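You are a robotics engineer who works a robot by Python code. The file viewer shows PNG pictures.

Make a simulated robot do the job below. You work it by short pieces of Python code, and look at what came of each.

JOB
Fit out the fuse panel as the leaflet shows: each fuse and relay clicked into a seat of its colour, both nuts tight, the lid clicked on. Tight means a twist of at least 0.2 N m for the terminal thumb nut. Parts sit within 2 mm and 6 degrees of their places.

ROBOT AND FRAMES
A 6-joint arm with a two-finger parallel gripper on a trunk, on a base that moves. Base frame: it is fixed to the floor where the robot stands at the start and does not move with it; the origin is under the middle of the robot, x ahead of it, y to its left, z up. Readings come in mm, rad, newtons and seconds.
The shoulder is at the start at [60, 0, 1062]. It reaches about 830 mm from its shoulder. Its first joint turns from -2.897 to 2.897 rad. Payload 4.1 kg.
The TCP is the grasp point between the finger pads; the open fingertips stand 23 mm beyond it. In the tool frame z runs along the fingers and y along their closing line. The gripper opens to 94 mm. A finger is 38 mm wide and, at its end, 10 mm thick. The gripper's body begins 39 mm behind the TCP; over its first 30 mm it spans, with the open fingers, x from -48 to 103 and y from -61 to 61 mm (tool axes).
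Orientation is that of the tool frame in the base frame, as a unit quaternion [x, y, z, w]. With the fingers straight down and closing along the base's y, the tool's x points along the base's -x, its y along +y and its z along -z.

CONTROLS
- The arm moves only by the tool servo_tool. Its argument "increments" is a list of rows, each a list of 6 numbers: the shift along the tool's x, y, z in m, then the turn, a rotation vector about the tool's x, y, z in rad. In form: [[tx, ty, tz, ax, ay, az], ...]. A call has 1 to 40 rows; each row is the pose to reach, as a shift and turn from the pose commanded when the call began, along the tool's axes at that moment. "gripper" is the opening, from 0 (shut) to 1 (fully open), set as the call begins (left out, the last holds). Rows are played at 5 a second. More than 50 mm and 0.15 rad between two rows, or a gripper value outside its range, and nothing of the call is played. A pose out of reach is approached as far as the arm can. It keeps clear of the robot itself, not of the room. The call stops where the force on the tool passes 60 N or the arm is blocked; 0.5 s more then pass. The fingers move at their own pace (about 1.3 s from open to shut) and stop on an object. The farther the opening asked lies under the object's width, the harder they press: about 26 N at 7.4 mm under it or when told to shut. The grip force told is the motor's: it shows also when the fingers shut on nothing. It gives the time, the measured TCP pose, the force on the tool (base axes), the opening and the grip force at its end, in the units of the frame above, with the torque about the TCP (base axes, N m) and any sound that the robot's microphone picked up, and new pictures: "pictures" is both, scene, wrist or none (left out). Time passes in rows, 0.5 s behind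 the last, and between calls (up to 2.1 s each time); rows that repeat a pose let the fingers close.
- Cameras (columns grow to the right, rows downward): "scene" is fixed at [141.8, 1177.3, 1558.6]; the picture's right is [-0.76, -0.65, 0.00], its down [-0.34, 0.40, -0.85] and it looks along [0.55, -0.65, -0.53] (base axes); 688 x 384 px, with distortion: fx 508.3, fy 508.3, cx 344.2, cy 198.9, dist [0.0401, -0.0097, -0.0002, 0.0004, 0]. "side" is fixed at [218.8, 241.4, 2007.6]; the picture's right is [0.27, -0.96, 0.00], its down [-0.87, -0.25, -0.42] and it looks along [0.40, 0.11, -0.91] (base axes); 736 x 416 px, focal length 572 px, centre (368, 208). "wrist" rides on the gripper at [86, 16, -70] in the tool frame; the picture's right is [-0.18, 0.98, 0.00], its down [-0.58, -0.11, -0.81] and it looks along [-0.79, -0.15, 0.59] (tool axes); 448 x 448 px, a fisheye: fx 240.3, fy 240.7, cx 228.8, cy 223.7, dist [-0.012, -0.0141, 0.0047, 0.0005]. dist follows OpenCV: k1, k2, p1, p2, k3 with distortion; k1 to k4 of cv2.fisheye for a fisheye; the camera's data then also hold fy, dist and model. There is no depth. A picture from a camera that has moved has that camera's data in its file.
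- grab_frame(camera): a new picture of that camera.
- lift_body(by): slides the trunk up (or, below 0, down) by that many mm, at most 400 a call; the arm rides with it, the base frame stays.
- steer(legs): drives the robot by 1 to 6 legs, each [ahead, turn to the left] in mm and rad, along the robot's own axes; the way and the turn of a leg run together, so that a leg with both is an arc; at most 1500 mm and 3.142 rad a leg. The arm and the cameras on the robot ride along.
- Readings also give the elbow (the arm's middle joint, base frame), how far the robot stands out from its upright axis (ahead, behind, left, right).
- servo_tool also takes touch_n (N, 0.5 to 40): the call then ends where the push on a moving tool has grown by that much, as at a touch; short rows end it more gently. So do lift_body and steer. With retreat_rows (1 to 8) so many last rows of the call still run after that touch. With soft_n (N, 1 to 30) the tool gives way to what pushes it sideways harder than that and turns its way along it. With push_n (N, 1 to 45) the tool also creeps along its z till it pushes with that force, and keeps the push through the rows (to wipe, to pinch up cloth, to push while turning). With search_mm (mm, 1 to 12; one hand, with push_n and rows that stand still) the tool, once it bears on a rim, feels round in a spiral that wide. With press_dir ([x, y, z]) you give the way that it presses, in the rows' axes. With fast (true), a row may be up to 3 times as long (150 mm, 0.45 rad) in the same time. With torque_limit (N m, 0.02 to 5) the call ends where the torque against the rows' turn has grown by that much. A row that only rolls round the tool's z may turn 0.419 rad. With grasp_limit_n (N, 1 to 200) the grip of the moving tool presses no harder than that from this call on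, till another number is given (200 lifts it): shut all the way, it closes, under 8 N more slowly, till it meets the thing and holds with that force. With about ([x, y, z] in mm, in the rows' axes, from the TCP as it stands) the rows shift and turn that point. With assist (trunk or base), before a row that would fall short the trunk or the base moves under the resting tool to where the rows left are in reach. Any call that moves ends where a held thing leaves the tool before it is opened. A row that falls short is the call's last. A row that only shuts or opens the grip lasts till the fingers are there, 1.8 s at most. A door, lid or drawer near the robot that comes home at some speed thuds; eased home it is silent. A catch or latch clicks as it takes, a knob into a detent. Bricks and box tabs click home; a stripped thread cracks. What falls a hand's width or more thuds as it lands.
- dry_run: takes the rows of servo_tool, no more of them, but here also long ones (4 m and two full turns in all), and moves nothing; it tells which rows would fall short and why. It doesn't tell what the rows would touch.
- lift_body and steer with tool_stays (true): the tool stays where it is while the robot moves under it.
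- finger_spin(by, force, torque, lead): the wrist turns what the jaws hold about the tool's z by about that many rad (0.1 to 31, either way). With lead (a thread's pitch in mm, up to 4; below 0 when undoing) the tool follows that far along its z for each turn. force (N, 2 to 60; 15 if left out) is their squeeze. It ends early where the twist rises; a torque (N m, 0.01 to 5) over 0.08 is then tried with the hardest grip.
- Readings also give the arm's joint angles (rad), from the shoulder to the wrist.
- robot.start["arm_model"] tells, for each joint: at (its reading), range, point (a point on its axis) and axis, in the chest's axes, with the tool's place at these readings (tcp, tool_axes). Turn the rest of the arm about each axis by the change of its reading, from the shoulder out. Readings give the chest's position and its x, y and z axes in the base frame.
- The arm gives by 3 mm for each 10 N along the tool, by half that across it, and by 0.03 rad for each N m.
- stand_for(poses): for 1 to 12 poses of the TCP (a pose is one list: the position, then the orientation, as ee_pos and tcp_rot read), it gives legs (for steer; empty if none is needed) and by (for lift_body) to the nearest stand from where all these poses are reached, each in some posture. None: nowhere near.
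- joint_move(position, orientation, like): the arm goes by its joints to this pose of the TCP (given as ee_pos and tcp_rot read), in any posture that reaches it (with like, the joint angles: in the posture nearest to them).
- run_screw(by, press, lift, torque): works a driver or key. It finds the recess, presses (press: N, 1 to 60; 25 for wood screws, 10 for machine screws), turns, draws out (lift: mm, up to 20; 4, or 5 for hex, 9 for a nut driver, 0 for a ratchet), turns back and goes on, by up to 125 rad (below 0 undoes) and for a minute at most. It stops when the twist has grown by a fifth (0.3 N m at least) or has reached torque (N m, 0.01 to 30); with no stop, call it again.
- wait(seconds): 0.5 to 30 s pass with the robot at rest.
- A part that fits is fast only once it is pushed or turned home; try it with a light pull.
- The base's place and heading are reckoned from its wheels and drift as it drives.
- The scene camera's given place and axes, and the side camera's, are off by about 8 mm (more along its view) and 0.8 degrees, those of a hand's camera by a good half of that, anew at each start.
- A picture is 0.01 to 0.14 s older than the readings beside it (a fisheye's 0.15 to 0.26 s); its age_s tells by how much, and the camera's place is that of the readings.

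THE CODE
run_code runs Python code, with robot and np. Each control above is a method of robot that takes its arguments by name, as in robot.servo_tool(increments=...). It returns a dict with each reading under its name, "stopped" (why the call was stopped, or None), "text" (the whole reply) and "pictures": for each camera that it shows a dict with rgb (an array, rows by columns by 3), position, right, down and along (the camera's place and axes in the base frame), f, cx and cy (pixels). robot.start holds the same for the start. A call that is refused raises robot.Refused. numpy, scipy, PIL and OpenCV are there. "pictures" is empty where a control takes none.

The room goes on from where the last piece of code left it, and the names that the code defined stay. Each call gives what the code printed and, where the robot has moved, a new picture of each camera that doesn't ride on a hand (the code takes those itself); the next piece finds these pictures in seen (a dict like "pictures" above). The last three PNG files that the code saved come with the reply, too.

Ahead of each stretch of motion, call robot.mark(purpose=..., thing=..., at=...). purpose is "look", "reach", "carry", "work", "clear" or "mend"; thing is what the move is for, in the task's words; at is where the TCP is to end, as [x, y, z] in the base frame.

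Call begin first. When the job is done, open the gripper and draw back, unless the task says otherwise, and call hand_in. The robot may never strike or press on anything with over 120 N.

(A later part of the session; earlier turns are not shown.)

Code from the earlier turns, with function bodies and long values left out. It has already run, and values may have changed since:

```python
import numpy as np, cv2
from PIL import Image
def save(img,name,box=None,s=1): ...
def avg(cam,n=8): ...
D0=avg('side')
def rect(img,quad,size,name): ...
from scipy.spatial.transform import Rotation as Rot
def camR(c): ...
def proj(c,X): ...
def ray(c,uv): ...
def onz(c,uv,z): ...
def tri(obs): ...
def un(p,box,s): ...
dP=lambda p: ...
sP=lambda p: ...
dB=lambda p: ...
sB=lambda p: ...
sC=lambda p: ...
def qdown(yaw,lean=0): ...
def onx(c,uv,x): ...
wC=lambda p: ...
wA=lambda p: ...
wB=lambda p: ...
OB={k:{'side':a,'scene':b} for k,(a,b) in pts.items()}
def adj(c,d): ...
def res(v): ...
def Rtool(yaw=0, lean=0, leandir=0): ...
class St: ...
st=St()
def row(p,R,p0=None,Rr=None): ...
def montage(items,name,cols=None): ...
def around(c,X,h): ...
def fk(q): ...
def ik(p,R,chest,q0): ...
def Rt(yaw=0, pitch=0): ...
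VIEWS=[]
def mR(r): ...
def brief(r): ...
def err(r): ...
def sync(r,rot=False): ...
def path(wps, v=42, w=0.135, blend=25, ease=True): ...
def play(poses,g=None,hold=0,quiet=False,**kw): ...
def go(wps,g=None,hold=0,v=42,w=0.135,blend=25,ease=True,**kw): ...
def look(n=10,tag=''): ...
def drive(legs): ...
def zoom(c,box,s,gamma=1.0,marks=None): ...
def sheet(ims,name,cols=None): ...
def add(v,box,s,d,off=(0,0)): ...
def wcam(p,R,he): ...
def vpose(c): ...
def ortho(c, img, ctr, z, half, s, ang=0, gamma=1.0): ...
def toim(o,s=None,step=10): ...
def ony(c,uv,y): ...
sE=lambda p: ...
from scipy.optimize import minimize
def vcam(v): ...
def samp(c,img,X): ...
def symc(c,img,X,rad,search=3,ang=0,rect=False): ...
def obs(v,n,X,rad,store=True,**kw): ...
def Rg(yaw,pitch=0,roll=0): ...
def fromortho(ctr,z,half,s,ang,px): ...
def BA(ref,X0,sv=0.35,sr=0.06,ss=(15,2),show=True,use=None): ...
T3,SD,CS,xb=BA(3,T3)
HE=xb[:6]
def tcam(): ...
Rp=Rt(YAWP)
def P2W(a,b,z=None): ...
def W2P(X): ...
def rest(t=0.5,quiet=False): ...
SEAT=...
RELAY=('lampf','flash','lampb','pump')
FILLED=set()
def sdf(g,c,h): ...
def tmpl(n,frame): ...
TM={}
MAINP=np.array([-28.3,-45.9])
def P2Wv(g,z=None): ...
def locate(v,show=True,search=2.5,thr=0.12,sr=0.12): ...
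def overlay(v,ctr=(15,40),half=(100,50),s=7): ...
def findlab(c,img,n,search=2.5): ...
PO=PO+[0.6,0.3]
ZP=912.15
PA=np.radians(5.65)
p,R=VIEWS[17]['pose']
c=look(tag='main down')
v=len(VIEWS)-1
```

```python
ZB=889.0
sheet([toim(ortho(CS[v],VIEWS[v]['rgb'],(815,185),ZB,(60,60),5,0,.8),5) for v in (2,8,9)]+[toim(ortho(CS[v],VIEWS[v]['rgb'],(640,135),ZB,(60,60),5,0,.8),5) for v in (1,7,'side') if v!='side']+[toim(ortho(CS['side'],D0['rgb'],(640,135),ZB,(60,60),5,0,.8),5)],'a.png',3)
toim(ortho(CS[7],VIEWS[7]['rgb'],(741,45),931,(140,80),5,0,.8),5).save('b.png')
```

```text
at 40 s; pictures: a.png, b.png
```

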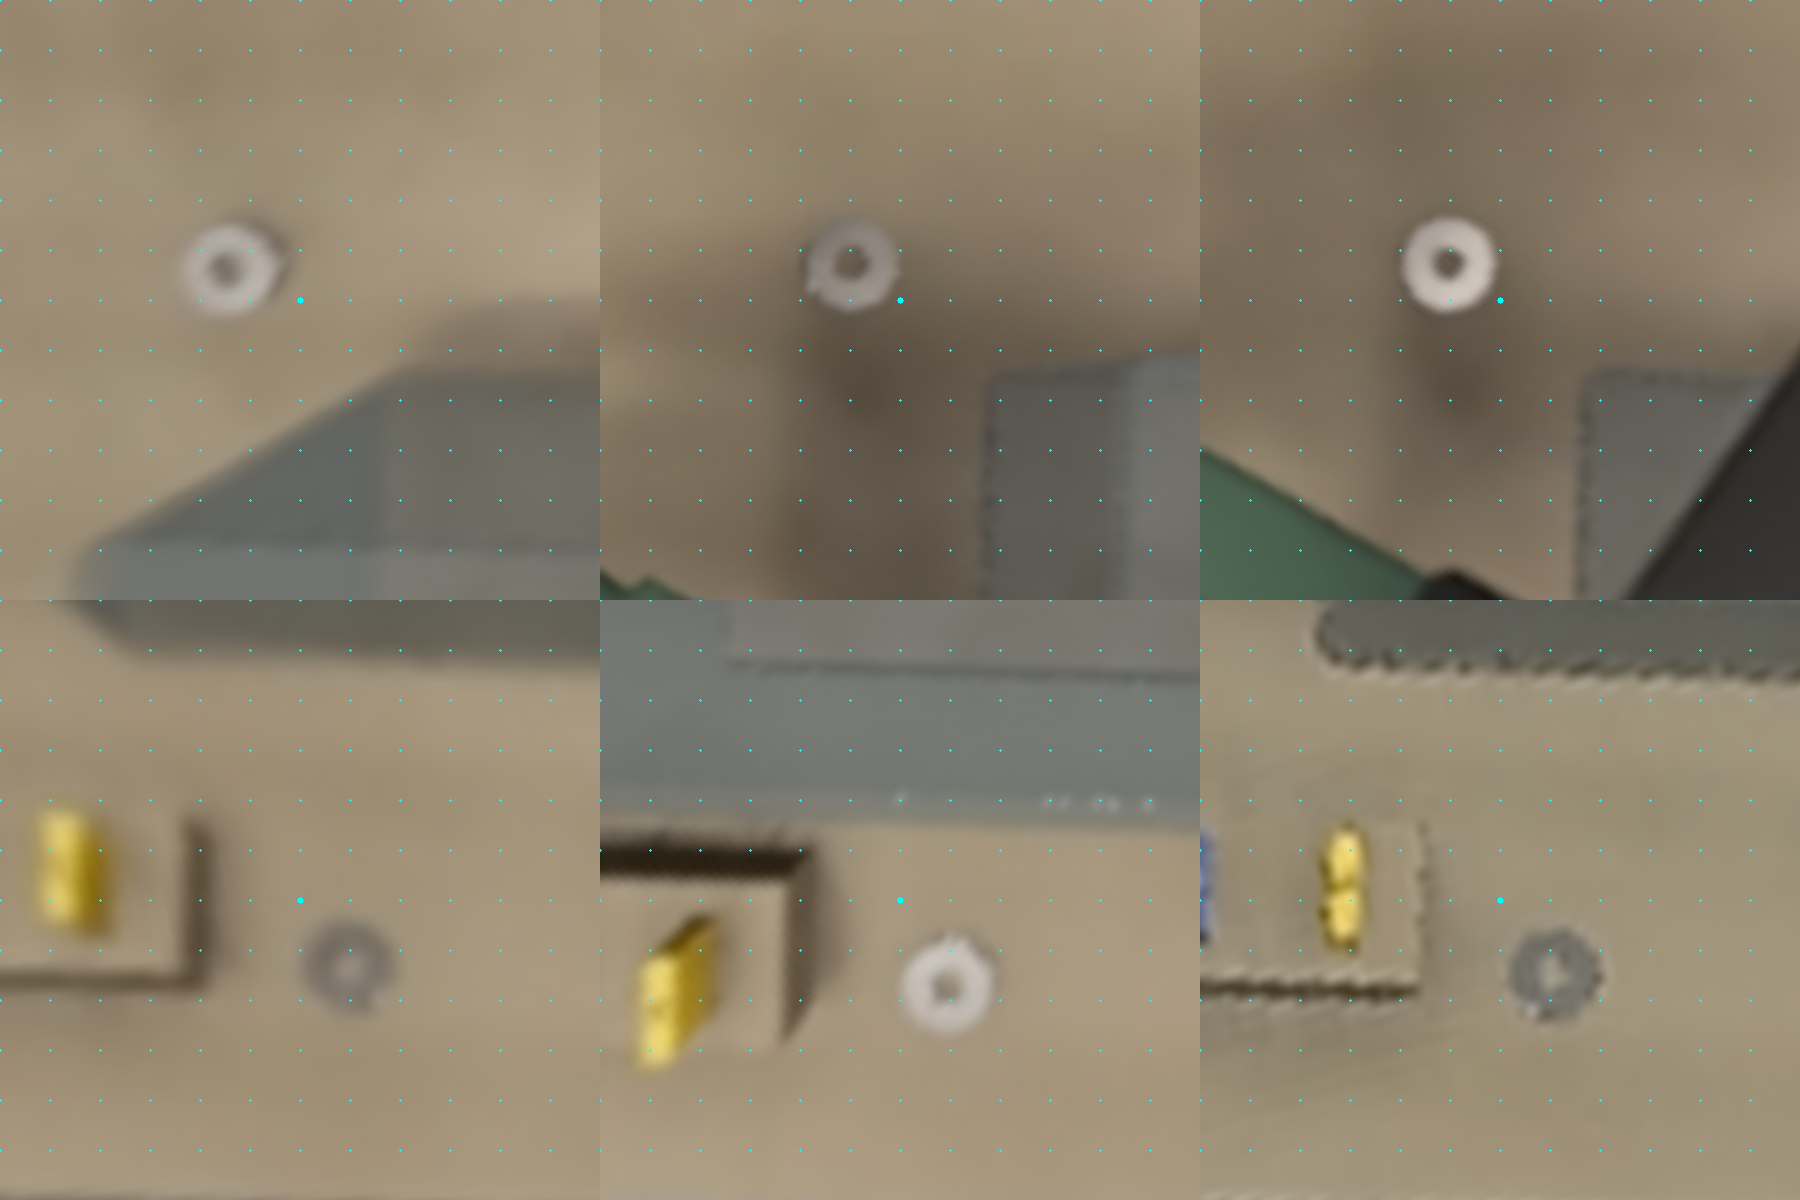

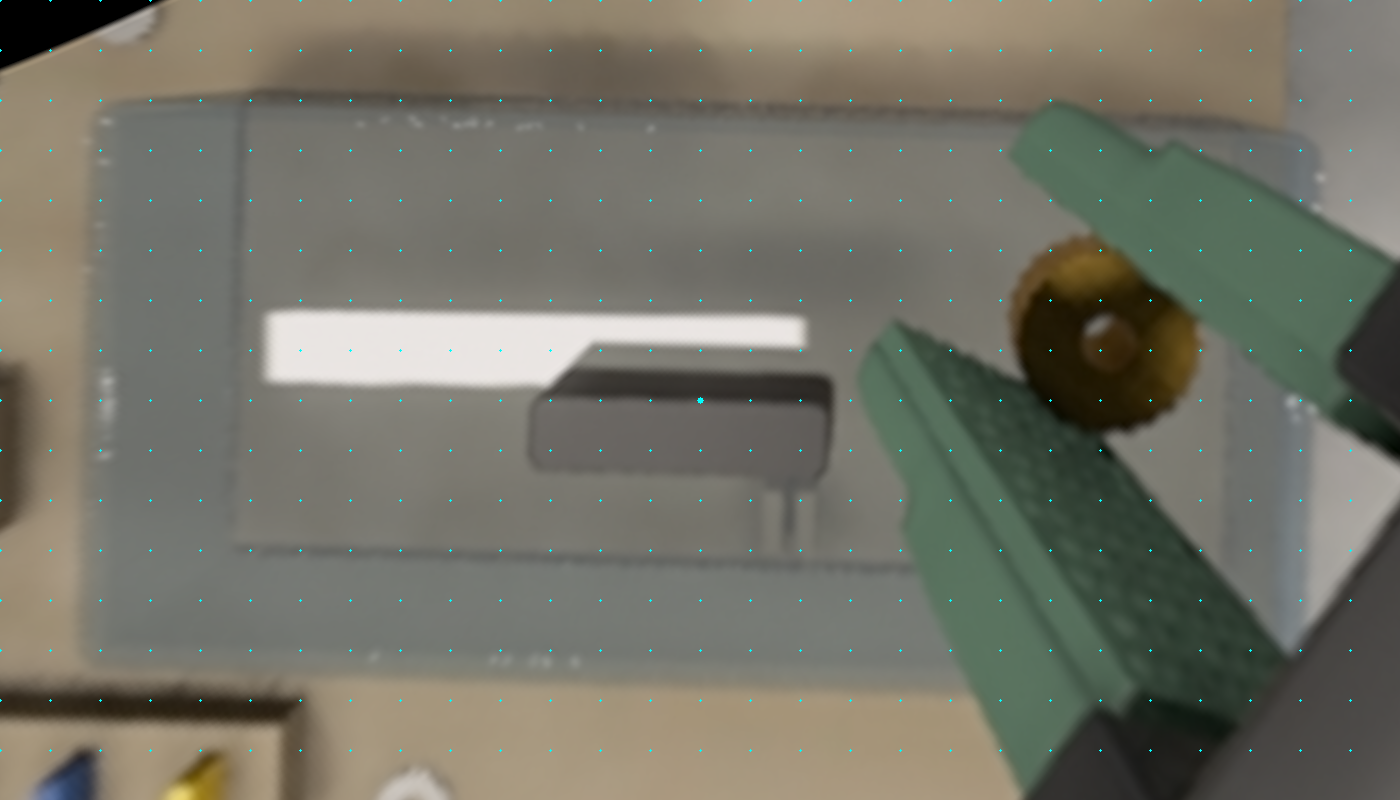

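```python
def resync(v=None,rot=False):
    V=VIEWS[-1 if v is None else v]; p,R=V.get('pose') or vpose(V); st.p=p.copy()
def see(tag='',panel=False,t=0.5):
    rest(t,True); c=look(tag=tag); v=len(VIEWS)-1
    if panel: locate(v)
    else:
        p,R=vpose(c); print('FK',p,'vs cmd',p-st.p,np.degrees(Rot.from_matrix(R@st.R.T).as_rotvec()),'ee',np.array(st.last['ee_pos'])-st.p,'F',st.last.get('mean force'))
    return v
resync()
robot.mark(purpose='clear',thing='main fuse',at=list(st.p+[0,0,35]))
r=play([(st.p,st.R)],g=26,quiet=True)
Rw=Rt(np.radians(-20)); w1=np.array([822.1,195.7,ZB])
pg=w1-Rw@[-6,0,23]
robot.mark(purpose='reach',thing='washer',at=list(pg))
r=go([(st.p+[0,0,42],st.R),(pg+[-25,30,62],Rw),(pg+[0,0,22],Rw)],blend=18)
v=see('pre wash1'); zoom(VIEWS[v],(0,0,448,448),2.5,.8).save('a.png')
o=obs(v,'wash1',[822.1,195.7,ZB+1.6],8)
toim(ortho(vcam(v),VIEWS[v]['rgb'],o,ZB+1.6,40,8,np.radians(-20),.8),8).save('b.png')
```

```text
time_s: 44.2 | ee_pos: [816.8, 197.7, 934.7] | wrist_force: [0.5, 0.2, -0.1] | torque: [0.0, 0.01, -0.03] | grip_width: 26.1 | gripper_force: 0.0 | joint angles: [0.208, 1.087, 0.0, 0.778, -0.003, 1.278, 0.133] | joints allow a turn about the tool's z of: [2.793, -3.142] | robot x, y, heading: [145.4, 331.2, -0.009]
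   err [ 0.34 -0.05  0.7 ] [-0.21  0.15  0.19]
view 19 pre wash1 cam in tool [ 86.24  15.3  -70.82]
FK [816.15 198.57 934.91] vs cmd [-0.31  0.82  0.91] [-0.13  0.17  0.25] ee [0.24 0.35 1.  ] F [-0.07, -0.29, 0.02]
19 wash1 [823.23 196.11 890.6 ] [1.13 0.41 0.  ] 2.34
at 45 s; pictures: scene, side, a.png, b.png
```

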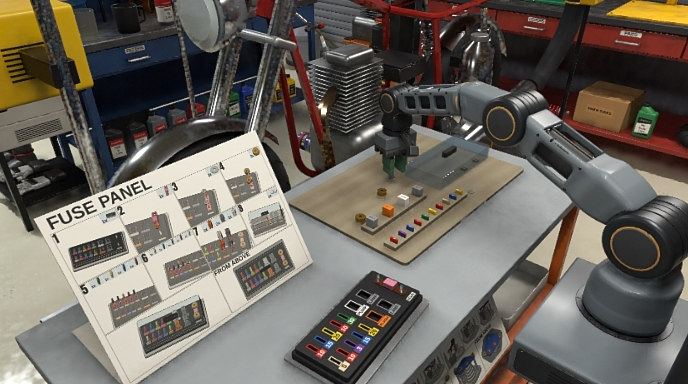

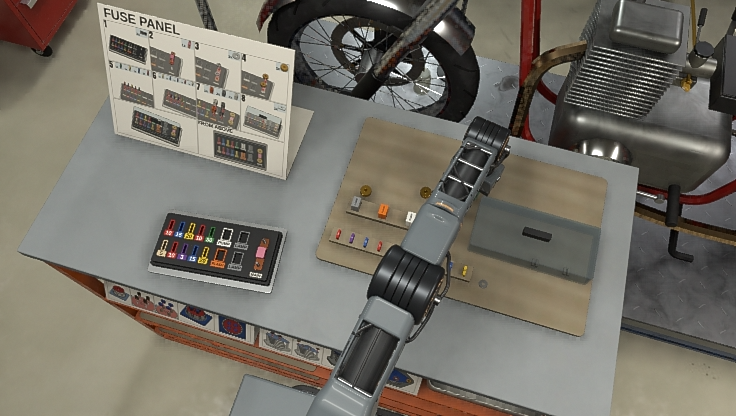

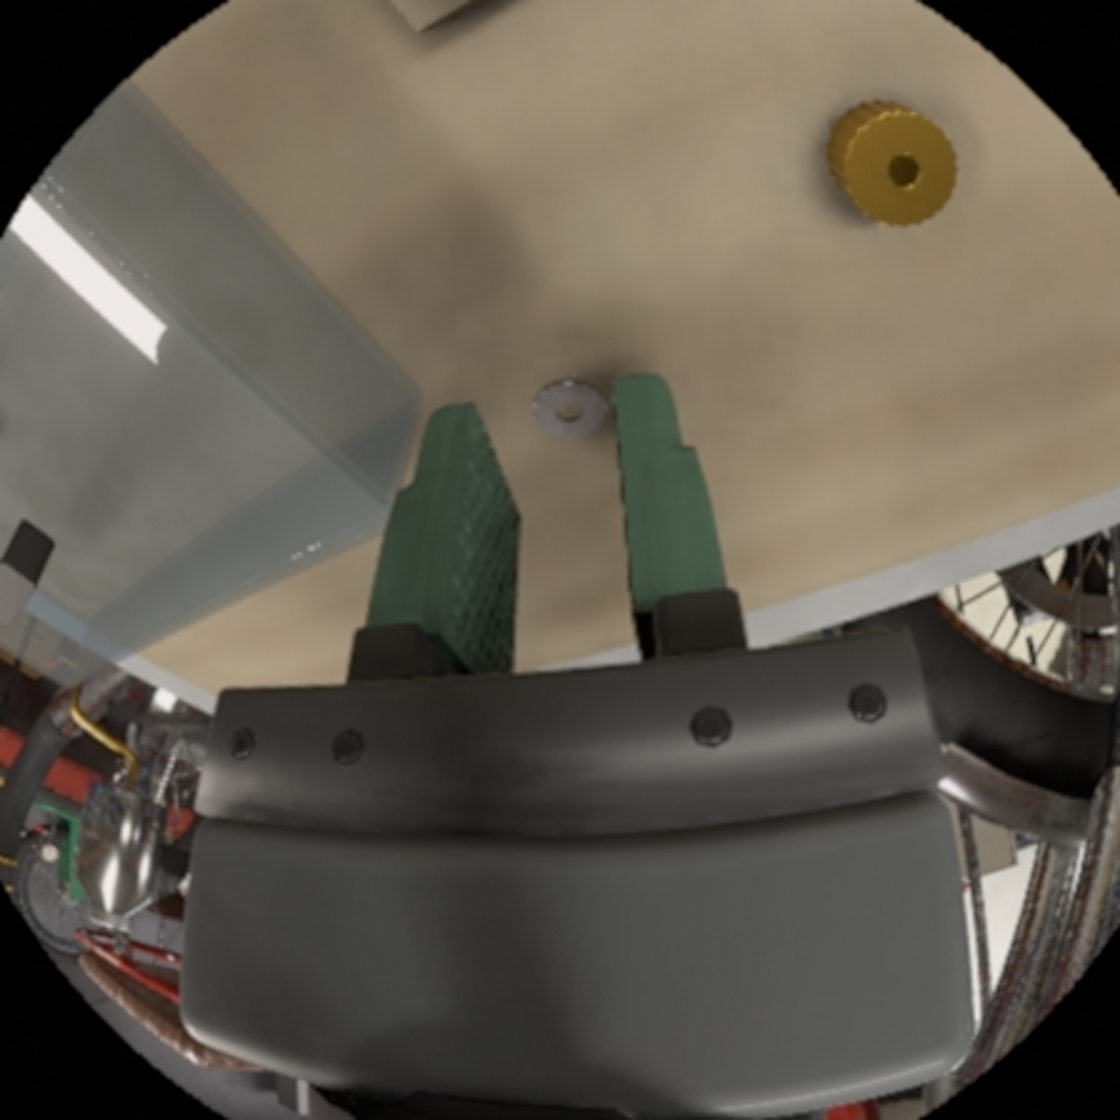

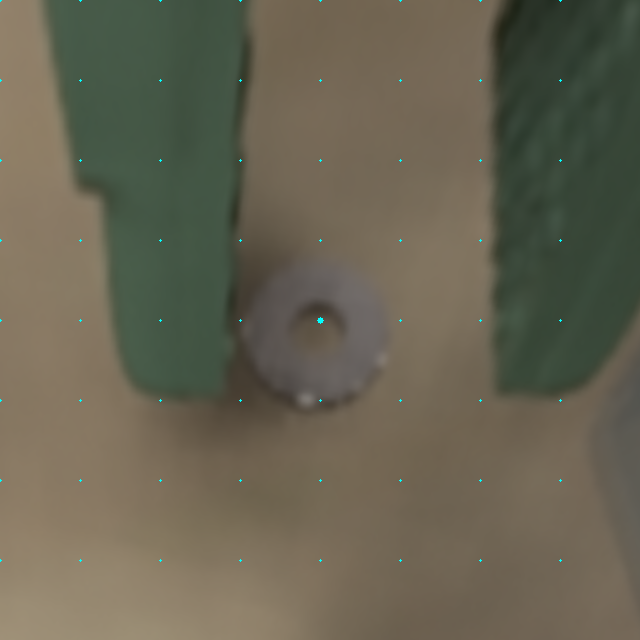

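```python
OB['wash1'].pop(19)
def circ(c,img,X,radii,search=3,arcs=None):
    th=np.radians(np.arange(0,360,5)); u=np.c_[np.cos(th),np.sin(th),0*th]
    def f(d):
        o=np.array(X,float)+[d[0],d[1],0]; s=0
        for rr in radii:
            g=np.linalg.norm(samp(c,img,o+u*(rr+.45))-samp(c,img,o+u*(rr-.45)),axis=1)
            if arcs is not None: g=g[arcs(th,rr)]
            s+=np.sqrt(g+1).mean()
        return -s
    gr=[(a,b) for a in np.arange(-search,search+.01,.4) for b in np.arange(-search,search+.01,.4)]
    d=np.array(gr[int(np.argmin([f(d) for d in gr]))])
    r=minimize(f,d,method='Nelder-Mead',options=dict(xatol=.01,fatol=1e-5,initial_simplex=d+np.array([[0,0],[.2,0],[0,.2]])))
    return np.array(X,float)+[r.x[0],r.x[1],0],-r.fun
o,s=circ(vcam(19),VIEWS[19]['rgb'],[822.1,195.7,ZB+1.6],(9,3.2)); print(o,s)
OB['wash1'][19]=proj(vcam(19),o)[0]
resync()
pg=np.array([o[0],o[1],ZB])-Rw@[-6,0,23]
r=go([(pg+[0,0,3],Rw),(pg+[0,0,-2.5],Rw)],v=4,ease=False,blend=1,touch_n=3)
v=see('at wash1'); zoom(VIEWS[v],(160,130,290,240),8,.7).save('a.png')
o2,s=circ(vcam(v),VIEWS[v]['rgb'],o,(9,3.2)); p,R=vpose(VIEWS[v]); print(o2,s,R.T@(o2-p))
```

```text
[822.6  196.58 890.6 ] 7.55787467956543
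time_s: 46.9 | ee_pos: [815.4, 198.5, 912.0] | wrist_force: [-0.1, 0.7, 2.1] | torque: [0.02, -0.03, 0.0] | grip_width: 26.1 | gripper_force: 0.0 | joint angles: [0.206, 1.117, 0.0, 0.792, -0.003, 1.234, 0.134] | joints allow a turn about the tool's z of: [2.793, -3.142] | robot x, y, heading: [145.4, 331.2, -0.009] | stopped in row 7: the force on the tool changed by as much as was asked; the commanded pose now lies on the row's line, as far along as the tool got
   err [0. 0. 0.] [-0.23  0.04  0.19]
view 20 at wash1 cam in tool [ 84.61  16.1  -70.42]
FK [816.78 198.44 912.19] vs cmd [ 1.38 -0.06  0.19] [-0.14  0.11  0.2 ] ee [0. 0. 0.] F [-0.12, -0.09, 0.31]
[822.55 195.87 890.6 ] 15.42868423461914 [-6.31 -0.4  21.59]
at 47 s; pictures: scene, side, a.png
```

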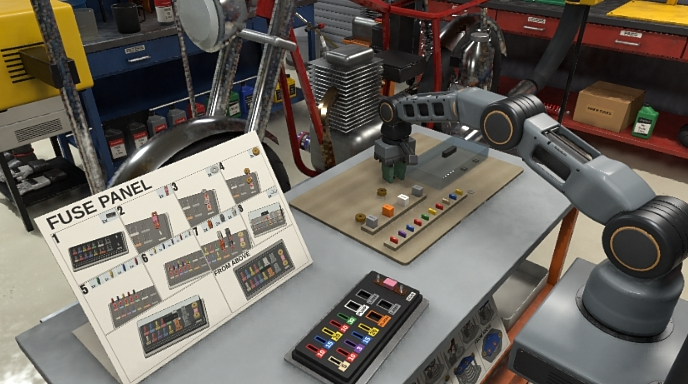

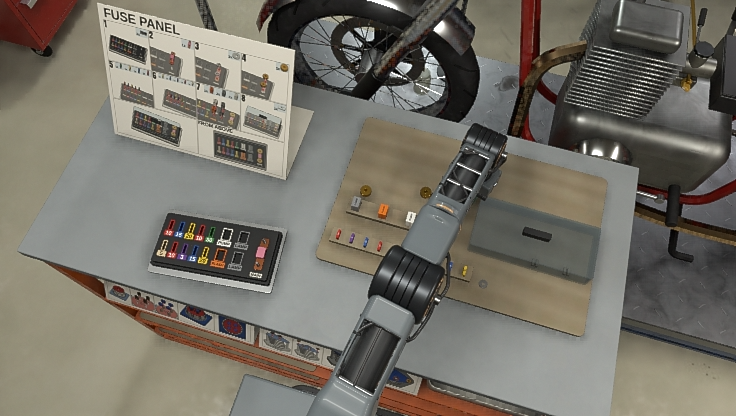

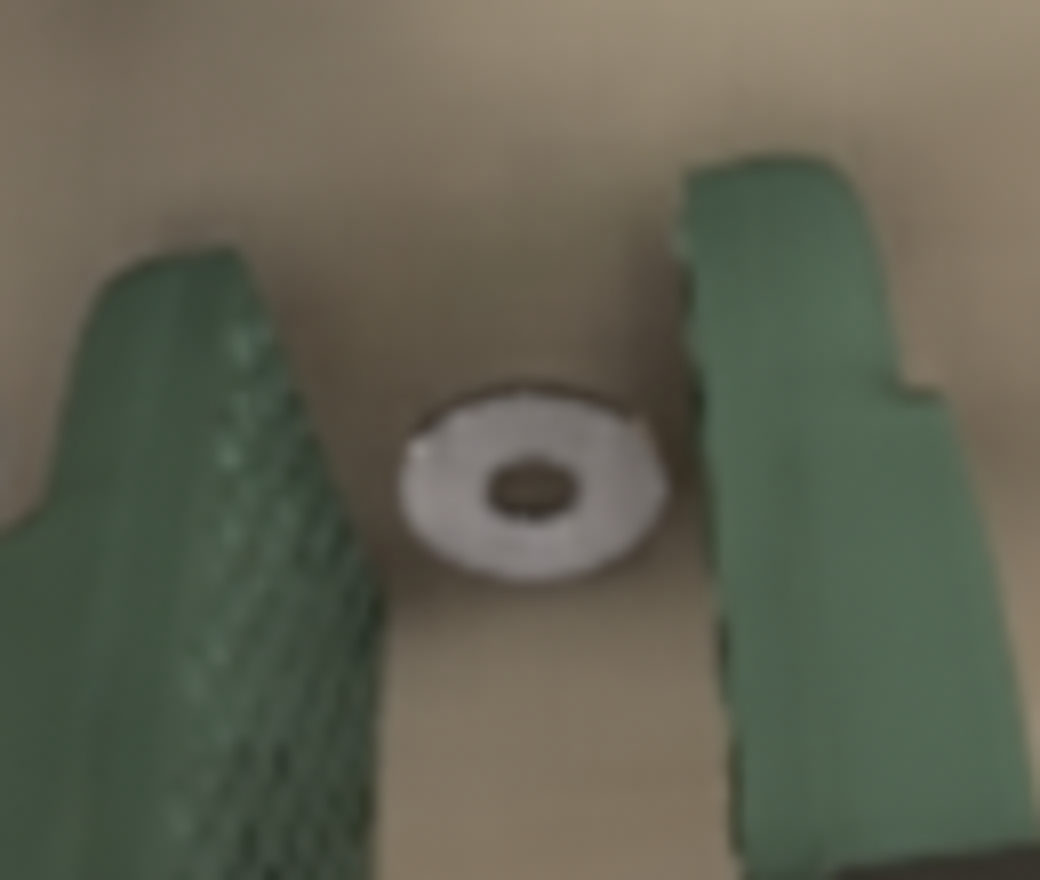

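```python
resync()
r=play([(st.p+[0,0,-0.4],st.R)],g=0,hold=2,grasp_limit_n=14)
v=see('grip wash1'); a=zoom(VIEWS[v],(170,140,280,230),6,.7)
o2,s=circ(vcam(v),VIEWS[v]['rgb'],o,(9,3.2)); p,R=vpose(VIEWS[v]); print(o2,s,R.T@(o2-p)); brief(st.last)
a.save('a.png')
```

```text
time_s: 48.9 | ee_pos: [815.5, 198.7, 911.9] | wrist_force: [-0.2, 0.3, 2.1] | mean force: [0.32, 0.05, 2.46] | torque: [0.07, 0.05, 0.0] | grip_width: 17.0 | gripper_force: 12.1 | joint angles: [0.206, 1.117, 0.0, 0.792, -0.002, 1.232, 0.133] | joints allow a turn about the tool's z of: [2.793, -3.142] | robot x, y, heading: [145.4, 331.2, -0.009]
   err [-1.28  0.26  0.11] [-0.11  0.02  0.19]
view 21 grip wash1 cam in tool [ 84.7   16.11 -70.36]
FK [817.17 198.53 912.19] vs cmd [0.38 0.09 0.4 ] [-0.11 -0.01  0.24] ee [-1.28  0.26  0.11] F [0.58, -0.1, 2.42]
[823.31 195.86 890.6 ] 13.149616241455078 [-6.66 -0.39 21.6 ]
time_s: 49.4 | ee_pos: [815.5, 198.7, 911.9] | wrist_force: [1.1, 0.3, 2.2] | mean force: [0.58, -0.1, 2.42] | torque: [0.05, -0.05, 0.0] | grip_width: 17.0 | gripper_force: 12.2 | joint angles: [0.206, 1.117, 0.0, 0.792, -0.002, 1.232, 0.133] | robot x, y, heading: [145.4, 331.2, -0.009]
at 49 s; pictures: scene, side, a.png
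```

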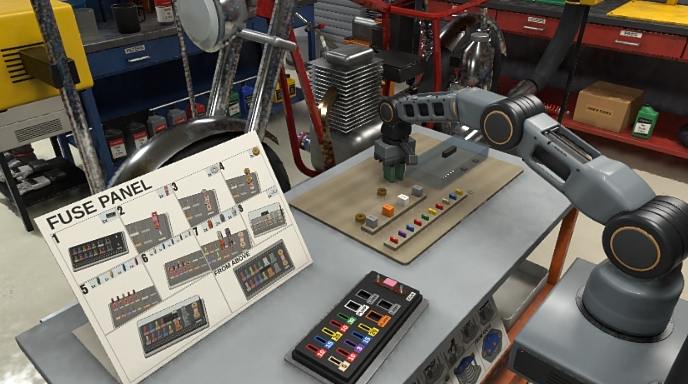

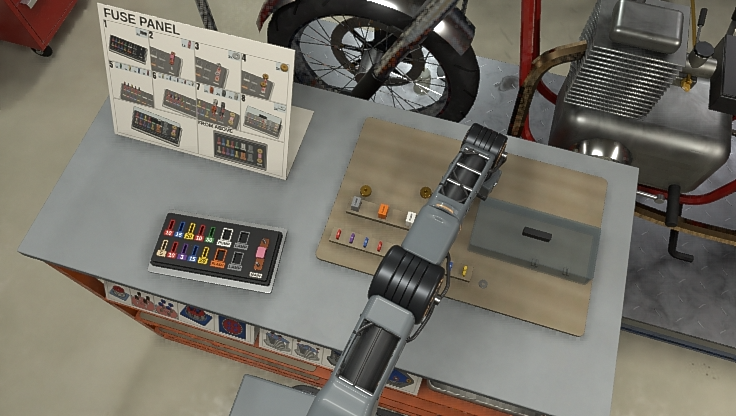

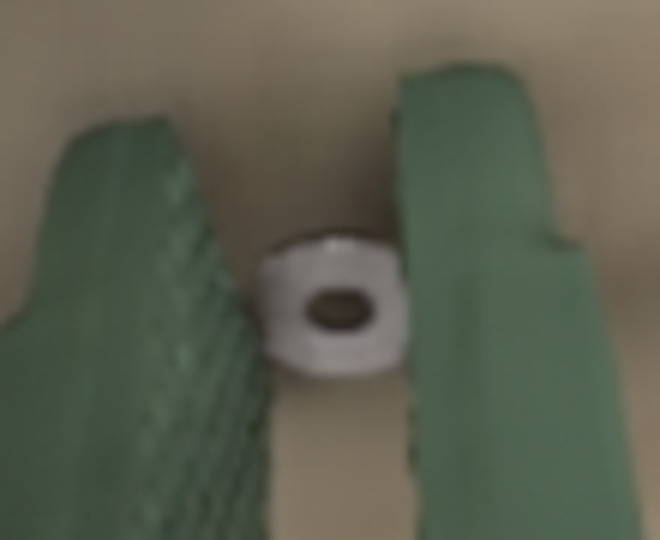

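```python
STUDF=P2W(-7.9,-46.0,ZP+17.2); STUDB=P2W(42.9,-46.1,ZP+17.2)
Rp=Rt(PA)
wt=np.array([-6.6,-0.3,23.0])
tgt=STUDF+[0,0,5]-Rp@wt
robot.mark(purpose='carry',thing='washer',at=list(tgt-[0,0,17]))
r=go([(st.p+[0,3,12],st.R),(st.p+[-6,10,58],st.R),(tgt+[12,-16,22],Rp),(tgt,Rp)],blend=16,v=40)
v=see('hover w1',True); zoom(VIEWS[v],(150,100,310,240),7,.7).save('a.png')
o,s=circ(tcam(),VIEWS[v]['rgb'],[-6.6,-.3,21.5],(9,3.2),2); print(o,s)
p,R=VIEWS[v]['pose']; print(W2P(p+R@o),(p+R@o)[2]-ZP)
toim(ortho(tcam(),VIEWS[v]['rgb'],o,21.5,20,12,0,.7),12,step=3).save('b.png')
```

```text
time_s: 52.8 | ee_pos: [521.3, 570.2, 955.8] | wrist_force: [-0.1, 0.7, -0.9] | torque: [-0.01, 0.0, 0.0] | grip_width: 17.0 | gripper_force: 12.0 | joint angles: [-0.654, 0.33, 0.0, 2.032, 0.0, 0.782, 0.55] | joints allow a turn about the tool's z of: [2.443, -3.491] | robot x, y, heading: [145.4, 331.2, -0.009]
   err [-1.87 -0.99 -1.55] [ 0.11  0.12 -0.03]
view 22 hover w1 cam in tool [ 83.72  16.6  -68.91]
view 22 n 10 rms px 0.13 vs FK [ 0.76  0.28 -0.17] [ 0.16 -0.05  0.  ] pos [522.89 571.06 954.87] vs cmd [-0.28 -0.14 -2.48] [ 0.08  0.06 -0.06]
[-6.43 -0.46 21.5 ] 9.136565208435059
[ -8.38 -46.24] 21.213331288279846
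at 53 s; pictures: scene, side, a.png, b.png
```

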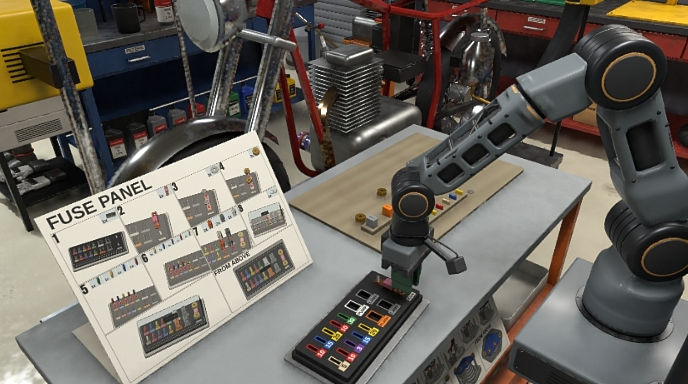

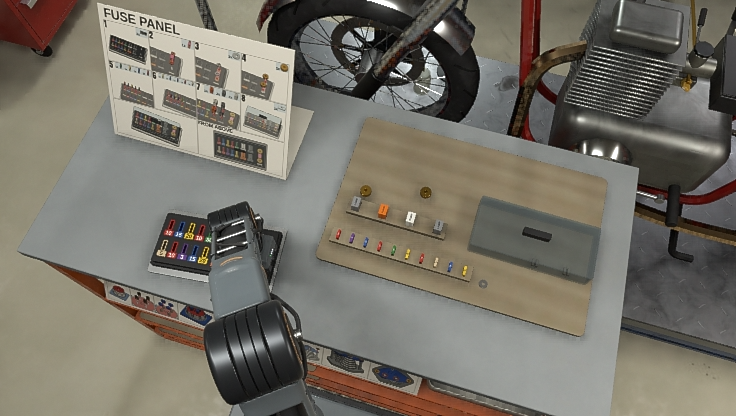

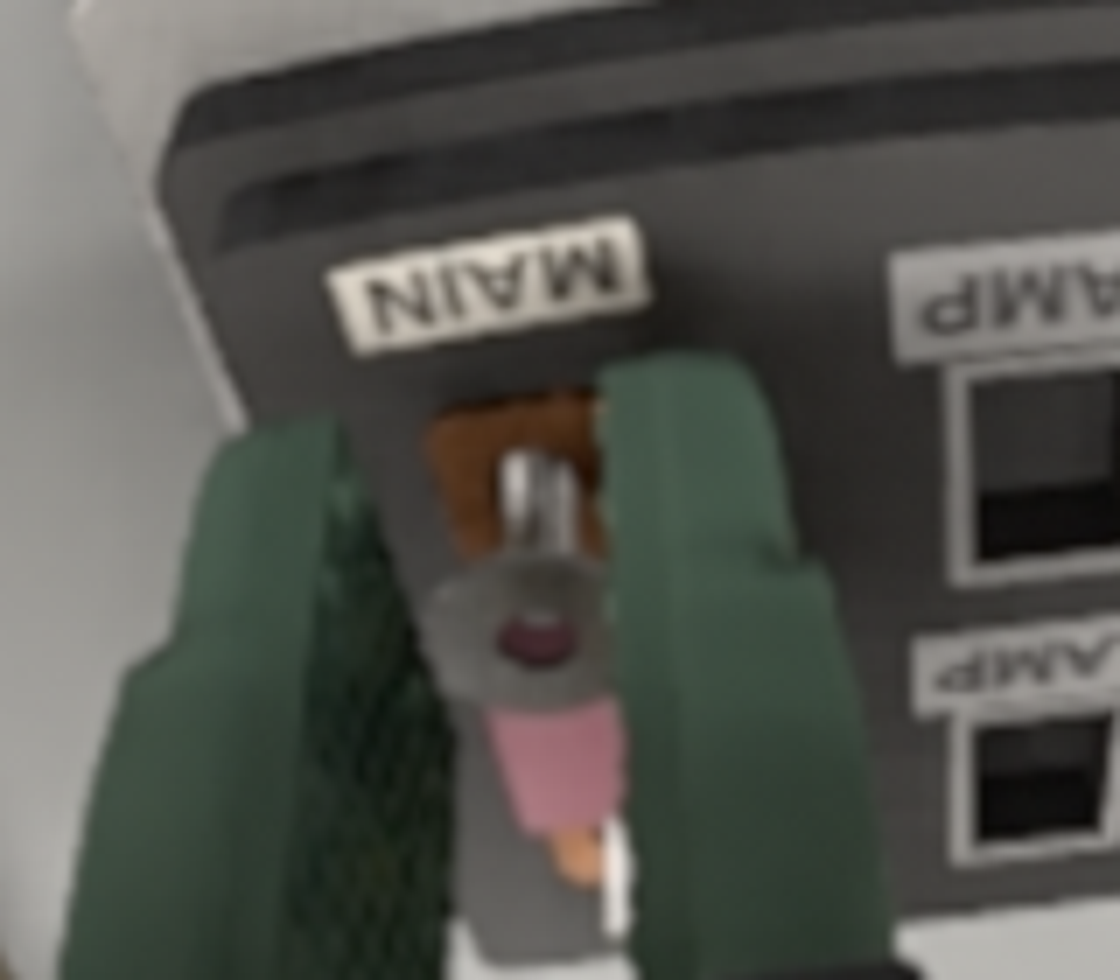

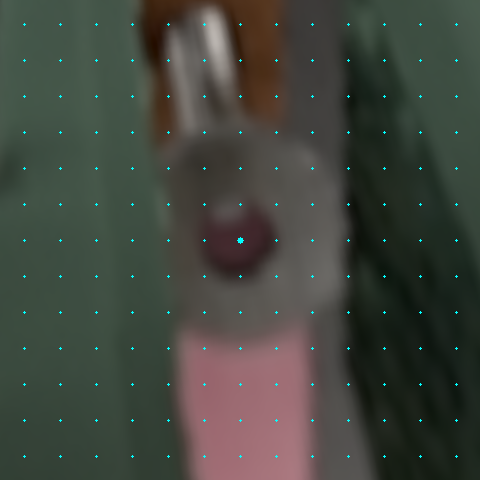

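```python
resync()
d=STUDF-(p+R@o); d[2]=0
r=go([(st.p+d+[0,0,-2],Rp),(st.p+d+[0,0,-20],Rp)],v=4,ease=False,blend=1,touch_n=3)
v=see('w1 down',True); zoom(VIEWS[v],(150,100,310,240),7,.7).save('a.png')
print('fingertip over panel',VIEWS[v]['pose'][0][2]-23-ZP,st.last['mean force'])
```

```text
time_s: 54.9 | ee_pos: [522.7, 570.9, 936.7] | wrist_force: [-0.5, 0.0, -0.2] | torque: [-0.02, -0.04, 0.01] | grip_width: 17.0 | gripper_force: 12.5 | joint angles: [-0.653, 0.372, 0.0, 2.035, 0.0, 0.735, 0.548] | joints allow a turn about the tool's z of: [2.443, -3.491] | robot x, y, heading: [145.4, 331.2, -0.009]
   err [-0.65 -0.45  1.83] [ 0.11  0.12 -0.15]
view 23 w1 down cam in tool [ 85.04  15.53 -70.41]
view 23 n 7 rms px 0.12 vs FK [ 0.89 -0.3   0.02] [0.09 0.03 0.03] pos [524.41 571.03 937.02] vs cmd [ 1.06 -0.32  2.15] [0.01 0.14 0.02]
fingertip over panel 1.8711132099768975 [-0.12, 0.21, 0.72]
at 55 s; pictures: scene, side, a.png
```

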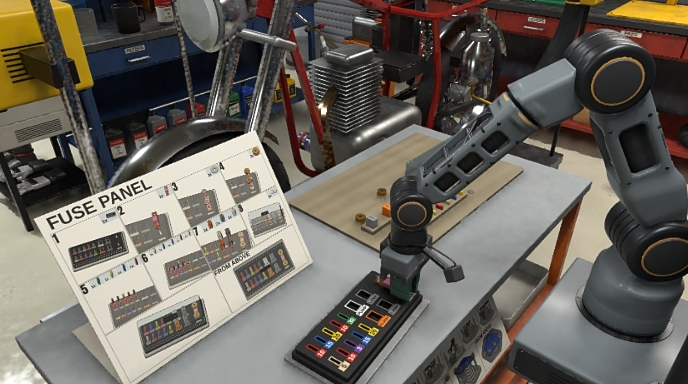

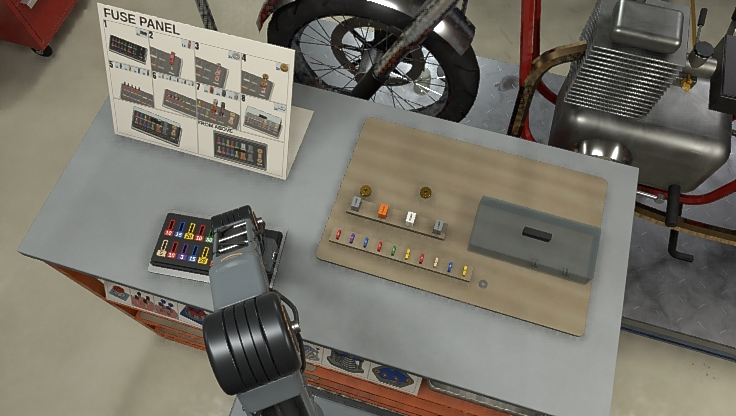

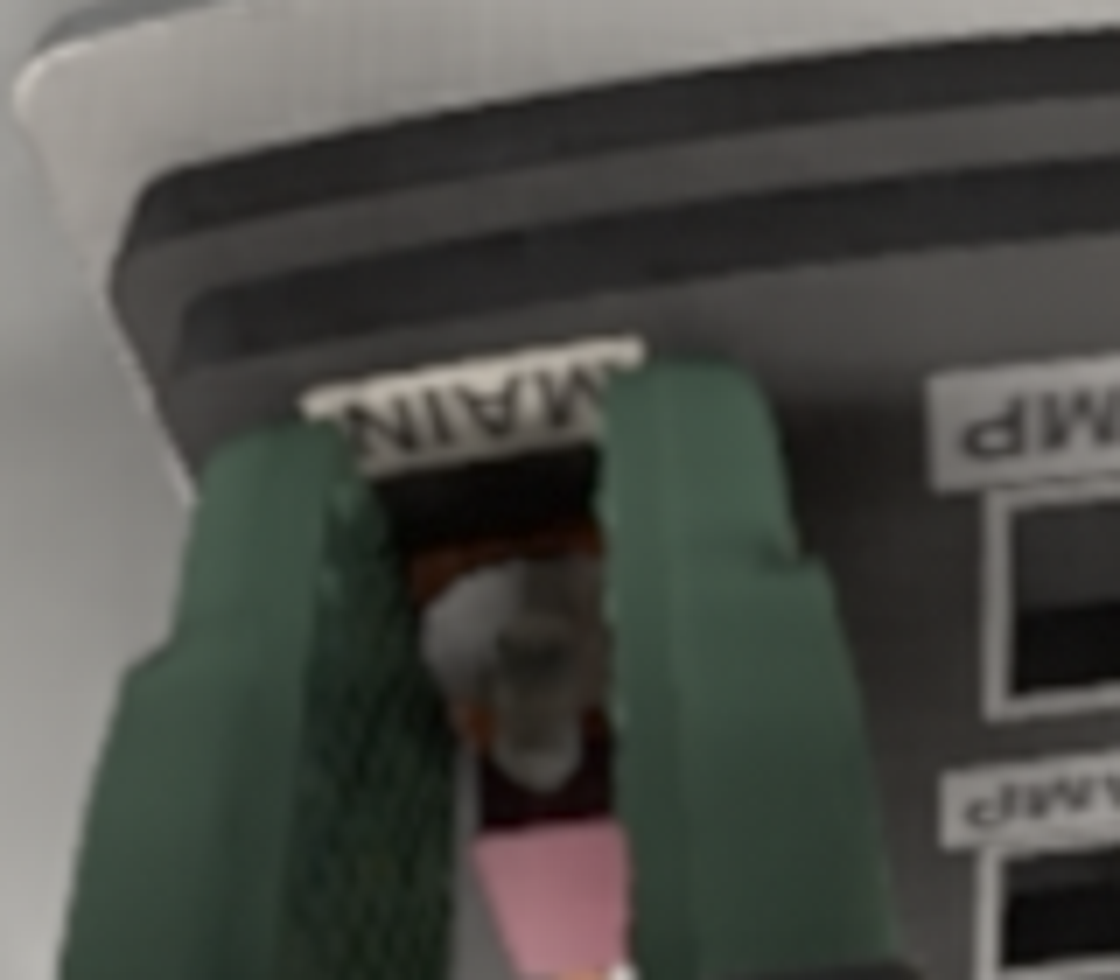

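```python
resync()
robot.mark(purpose='clear',thing='washer',at=list(st.p+[0,0,35]))
r=play([(st.p,st.R)],g=25,quiet=True)
Rw=Rt(np.radians(-1.3)); w2=np.array([625.1,124.2,ZB])
pg=w2-Rw@[6.5,0,23]
robot.mark(purpose='reach',thing='washer',at=list(pg))
r=go([(st.p+[0,0,38],st.R),(pg+[-8,35,48],Rw),(pg+[0,0,24],Rw)],blend=16)
v=see('pre wash2'); zoom(VIEWS[v],(0,0,448,448),2.5,.8).save('a.png')
o,s=circ(vcam(v),VIEWS[v]['rgb'],[625.1,124.2,ZB+1.6],(9,3.2)); print(o,s)
toim(ortho(vcam(v),VIEWS[v]['rgb'],o,ZB+1.6,50,8,np.radians(-1.3),.8),8).save('b.png')
```

```text
time_s: 59.5 | ee_pos: [631.8, 125.6, 935.8] | wrist_force: [1.0, 0.0, -0.3] | torque: [-0.03, 0.02, 0.0] | grip_width: 25.3 | gripper_force: 0.0 | joint angles: [0.442, 0.56, 0.0, 1.73, -0.003, 0.853, -0.426] | joints allow a turn about the tool's z of: [3.316, -2.443] | robot x, y, heading: [145.4, 331.2, -0.009]
   err [ 0.2   1.55 -0.2 ] [0.   0.11 0.04]
view 24 pre wash2 cam in tool [ 86.3   15.51 -70.73]
FK [632.2  125.98 936.6 ] vs cmd [0.61 1.93 0.6 ] [-0.13  0.02  0.12] ee [ 0.3   1.85 -0.2 ] F [-0.1, -0.33, 0.04]
[626.48 124.11 890.6 ] 7.792688846588135
at 60 s; pictures: scene, side, a.png, b.png
```

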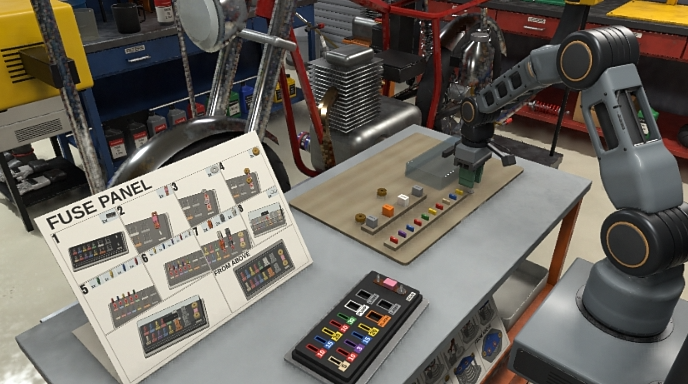

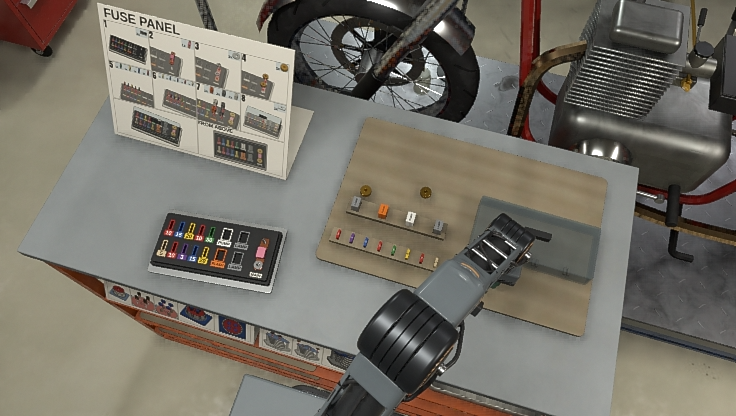

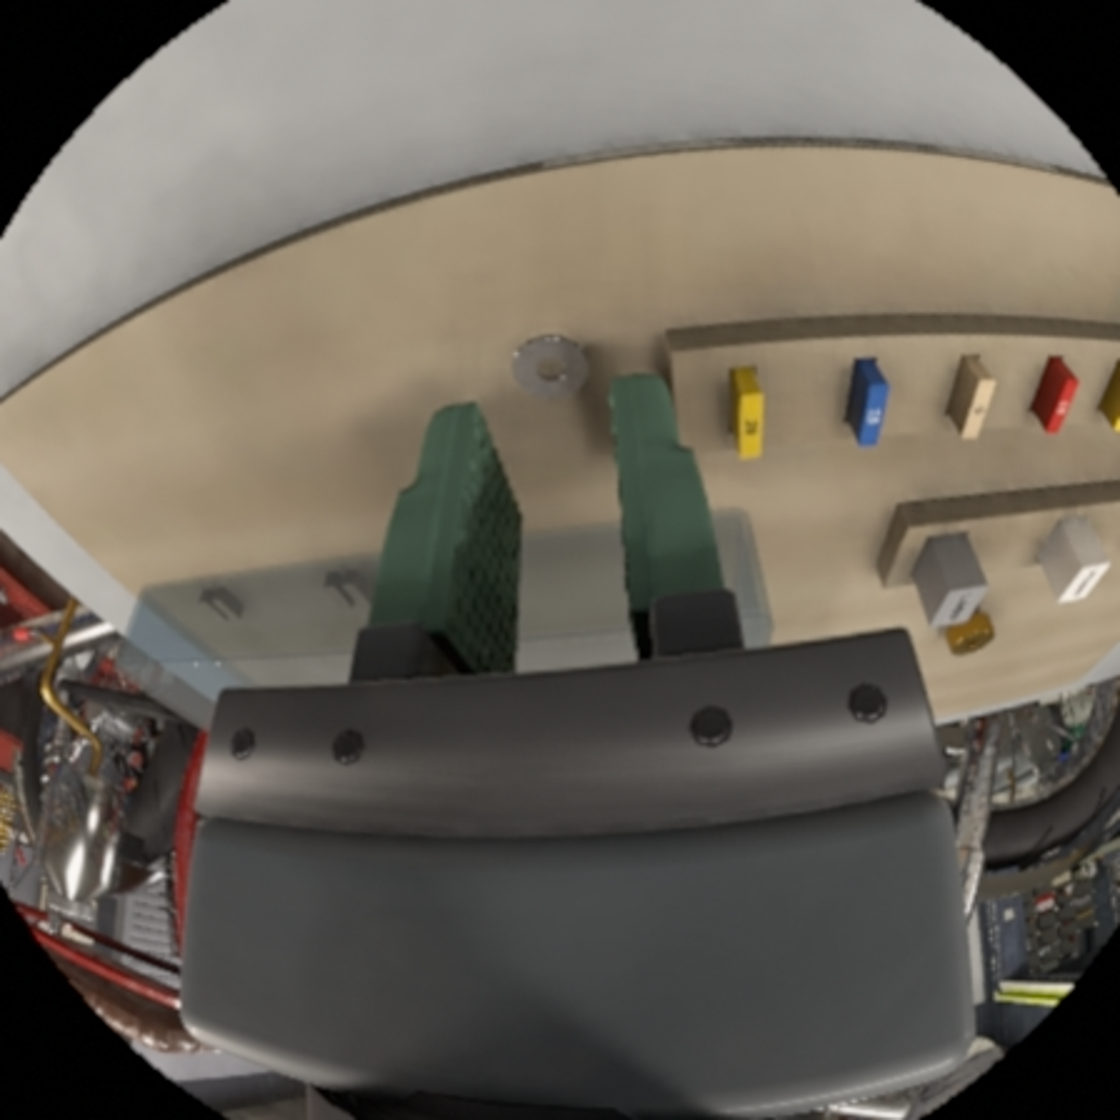

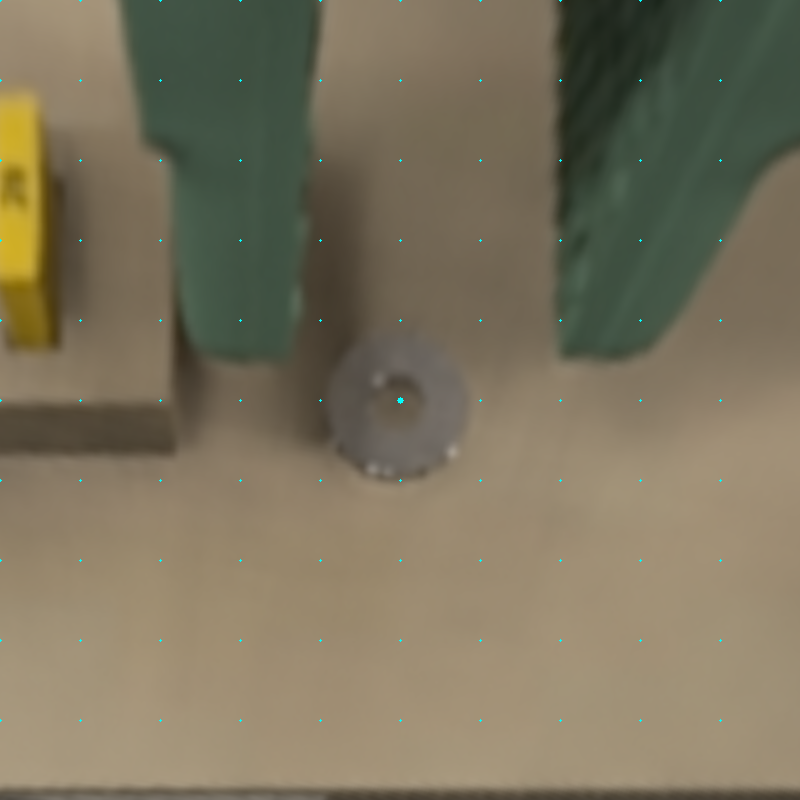

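```python
o=np.array([626.2,124.3,ZB+1.6]); OB['wash2'][v]=proj(vcam(v),o)[0]
st.p=st.p+0.6*(vpose(VIEWS[v])[0]-st.p)
pg=np.array([o[0],o[1]-0.3,ZB])-Rw@[6.5,0,23]
r=go([(pg+[0,0,12],Rw),(pg+[0,0,-2.5],Rw)],v=4.5,ease=False,blend=1,touch_n=3)
v=see('at wash2'); zoom(VIEWS[v],(160,120,290,230),7,.7).save('a.png')
o2,s=circ(vcam(v),VIEWS[v]['rgb'],o,(9,3.2)); p,R=vpose(VIEWS[v]); print(o2,s,R.T@(o2-p))
```

```text
time_s: 62.0 | ee_pos: [631.6, 123.1, 912.3] | wrist_force: [-0.6, 0.0, 0.8] | torque: [0.04, -0.01, 0.0] | grip_width: 25.3 | gripper_force: 0.1 | joint angles: [0.445, 0.607, 0.0, 1.735, -0.003, 0.799, -0.429] | joints allow a turn about the tool's z of: [3.316, -2.443] | robot x, y, heading: [145.4, 331.2, -0.009] | stopped in row 6: the force on the tool changed by as much as was asked; the commanded pose now lies on the row's line, as far along as the tool got
   err [0. 0. 0.] [0.   0.11 0.04]
view 25 at wash2 cam in tool [ 86.43  16.5  -70.63]
FK [632.37 124.34 912.47] vs cmd [0.77 1.24 0.17] [-0.13  0.02  0.18] ee [0.  0.  0.1] F [-0.13, -0.01, 0.14]
[626.26 124.83 890.6 ] 11.044872283935547 [ 6.11  0.41 21.87]
at 63 s; pictures: scene, side, a.png
```

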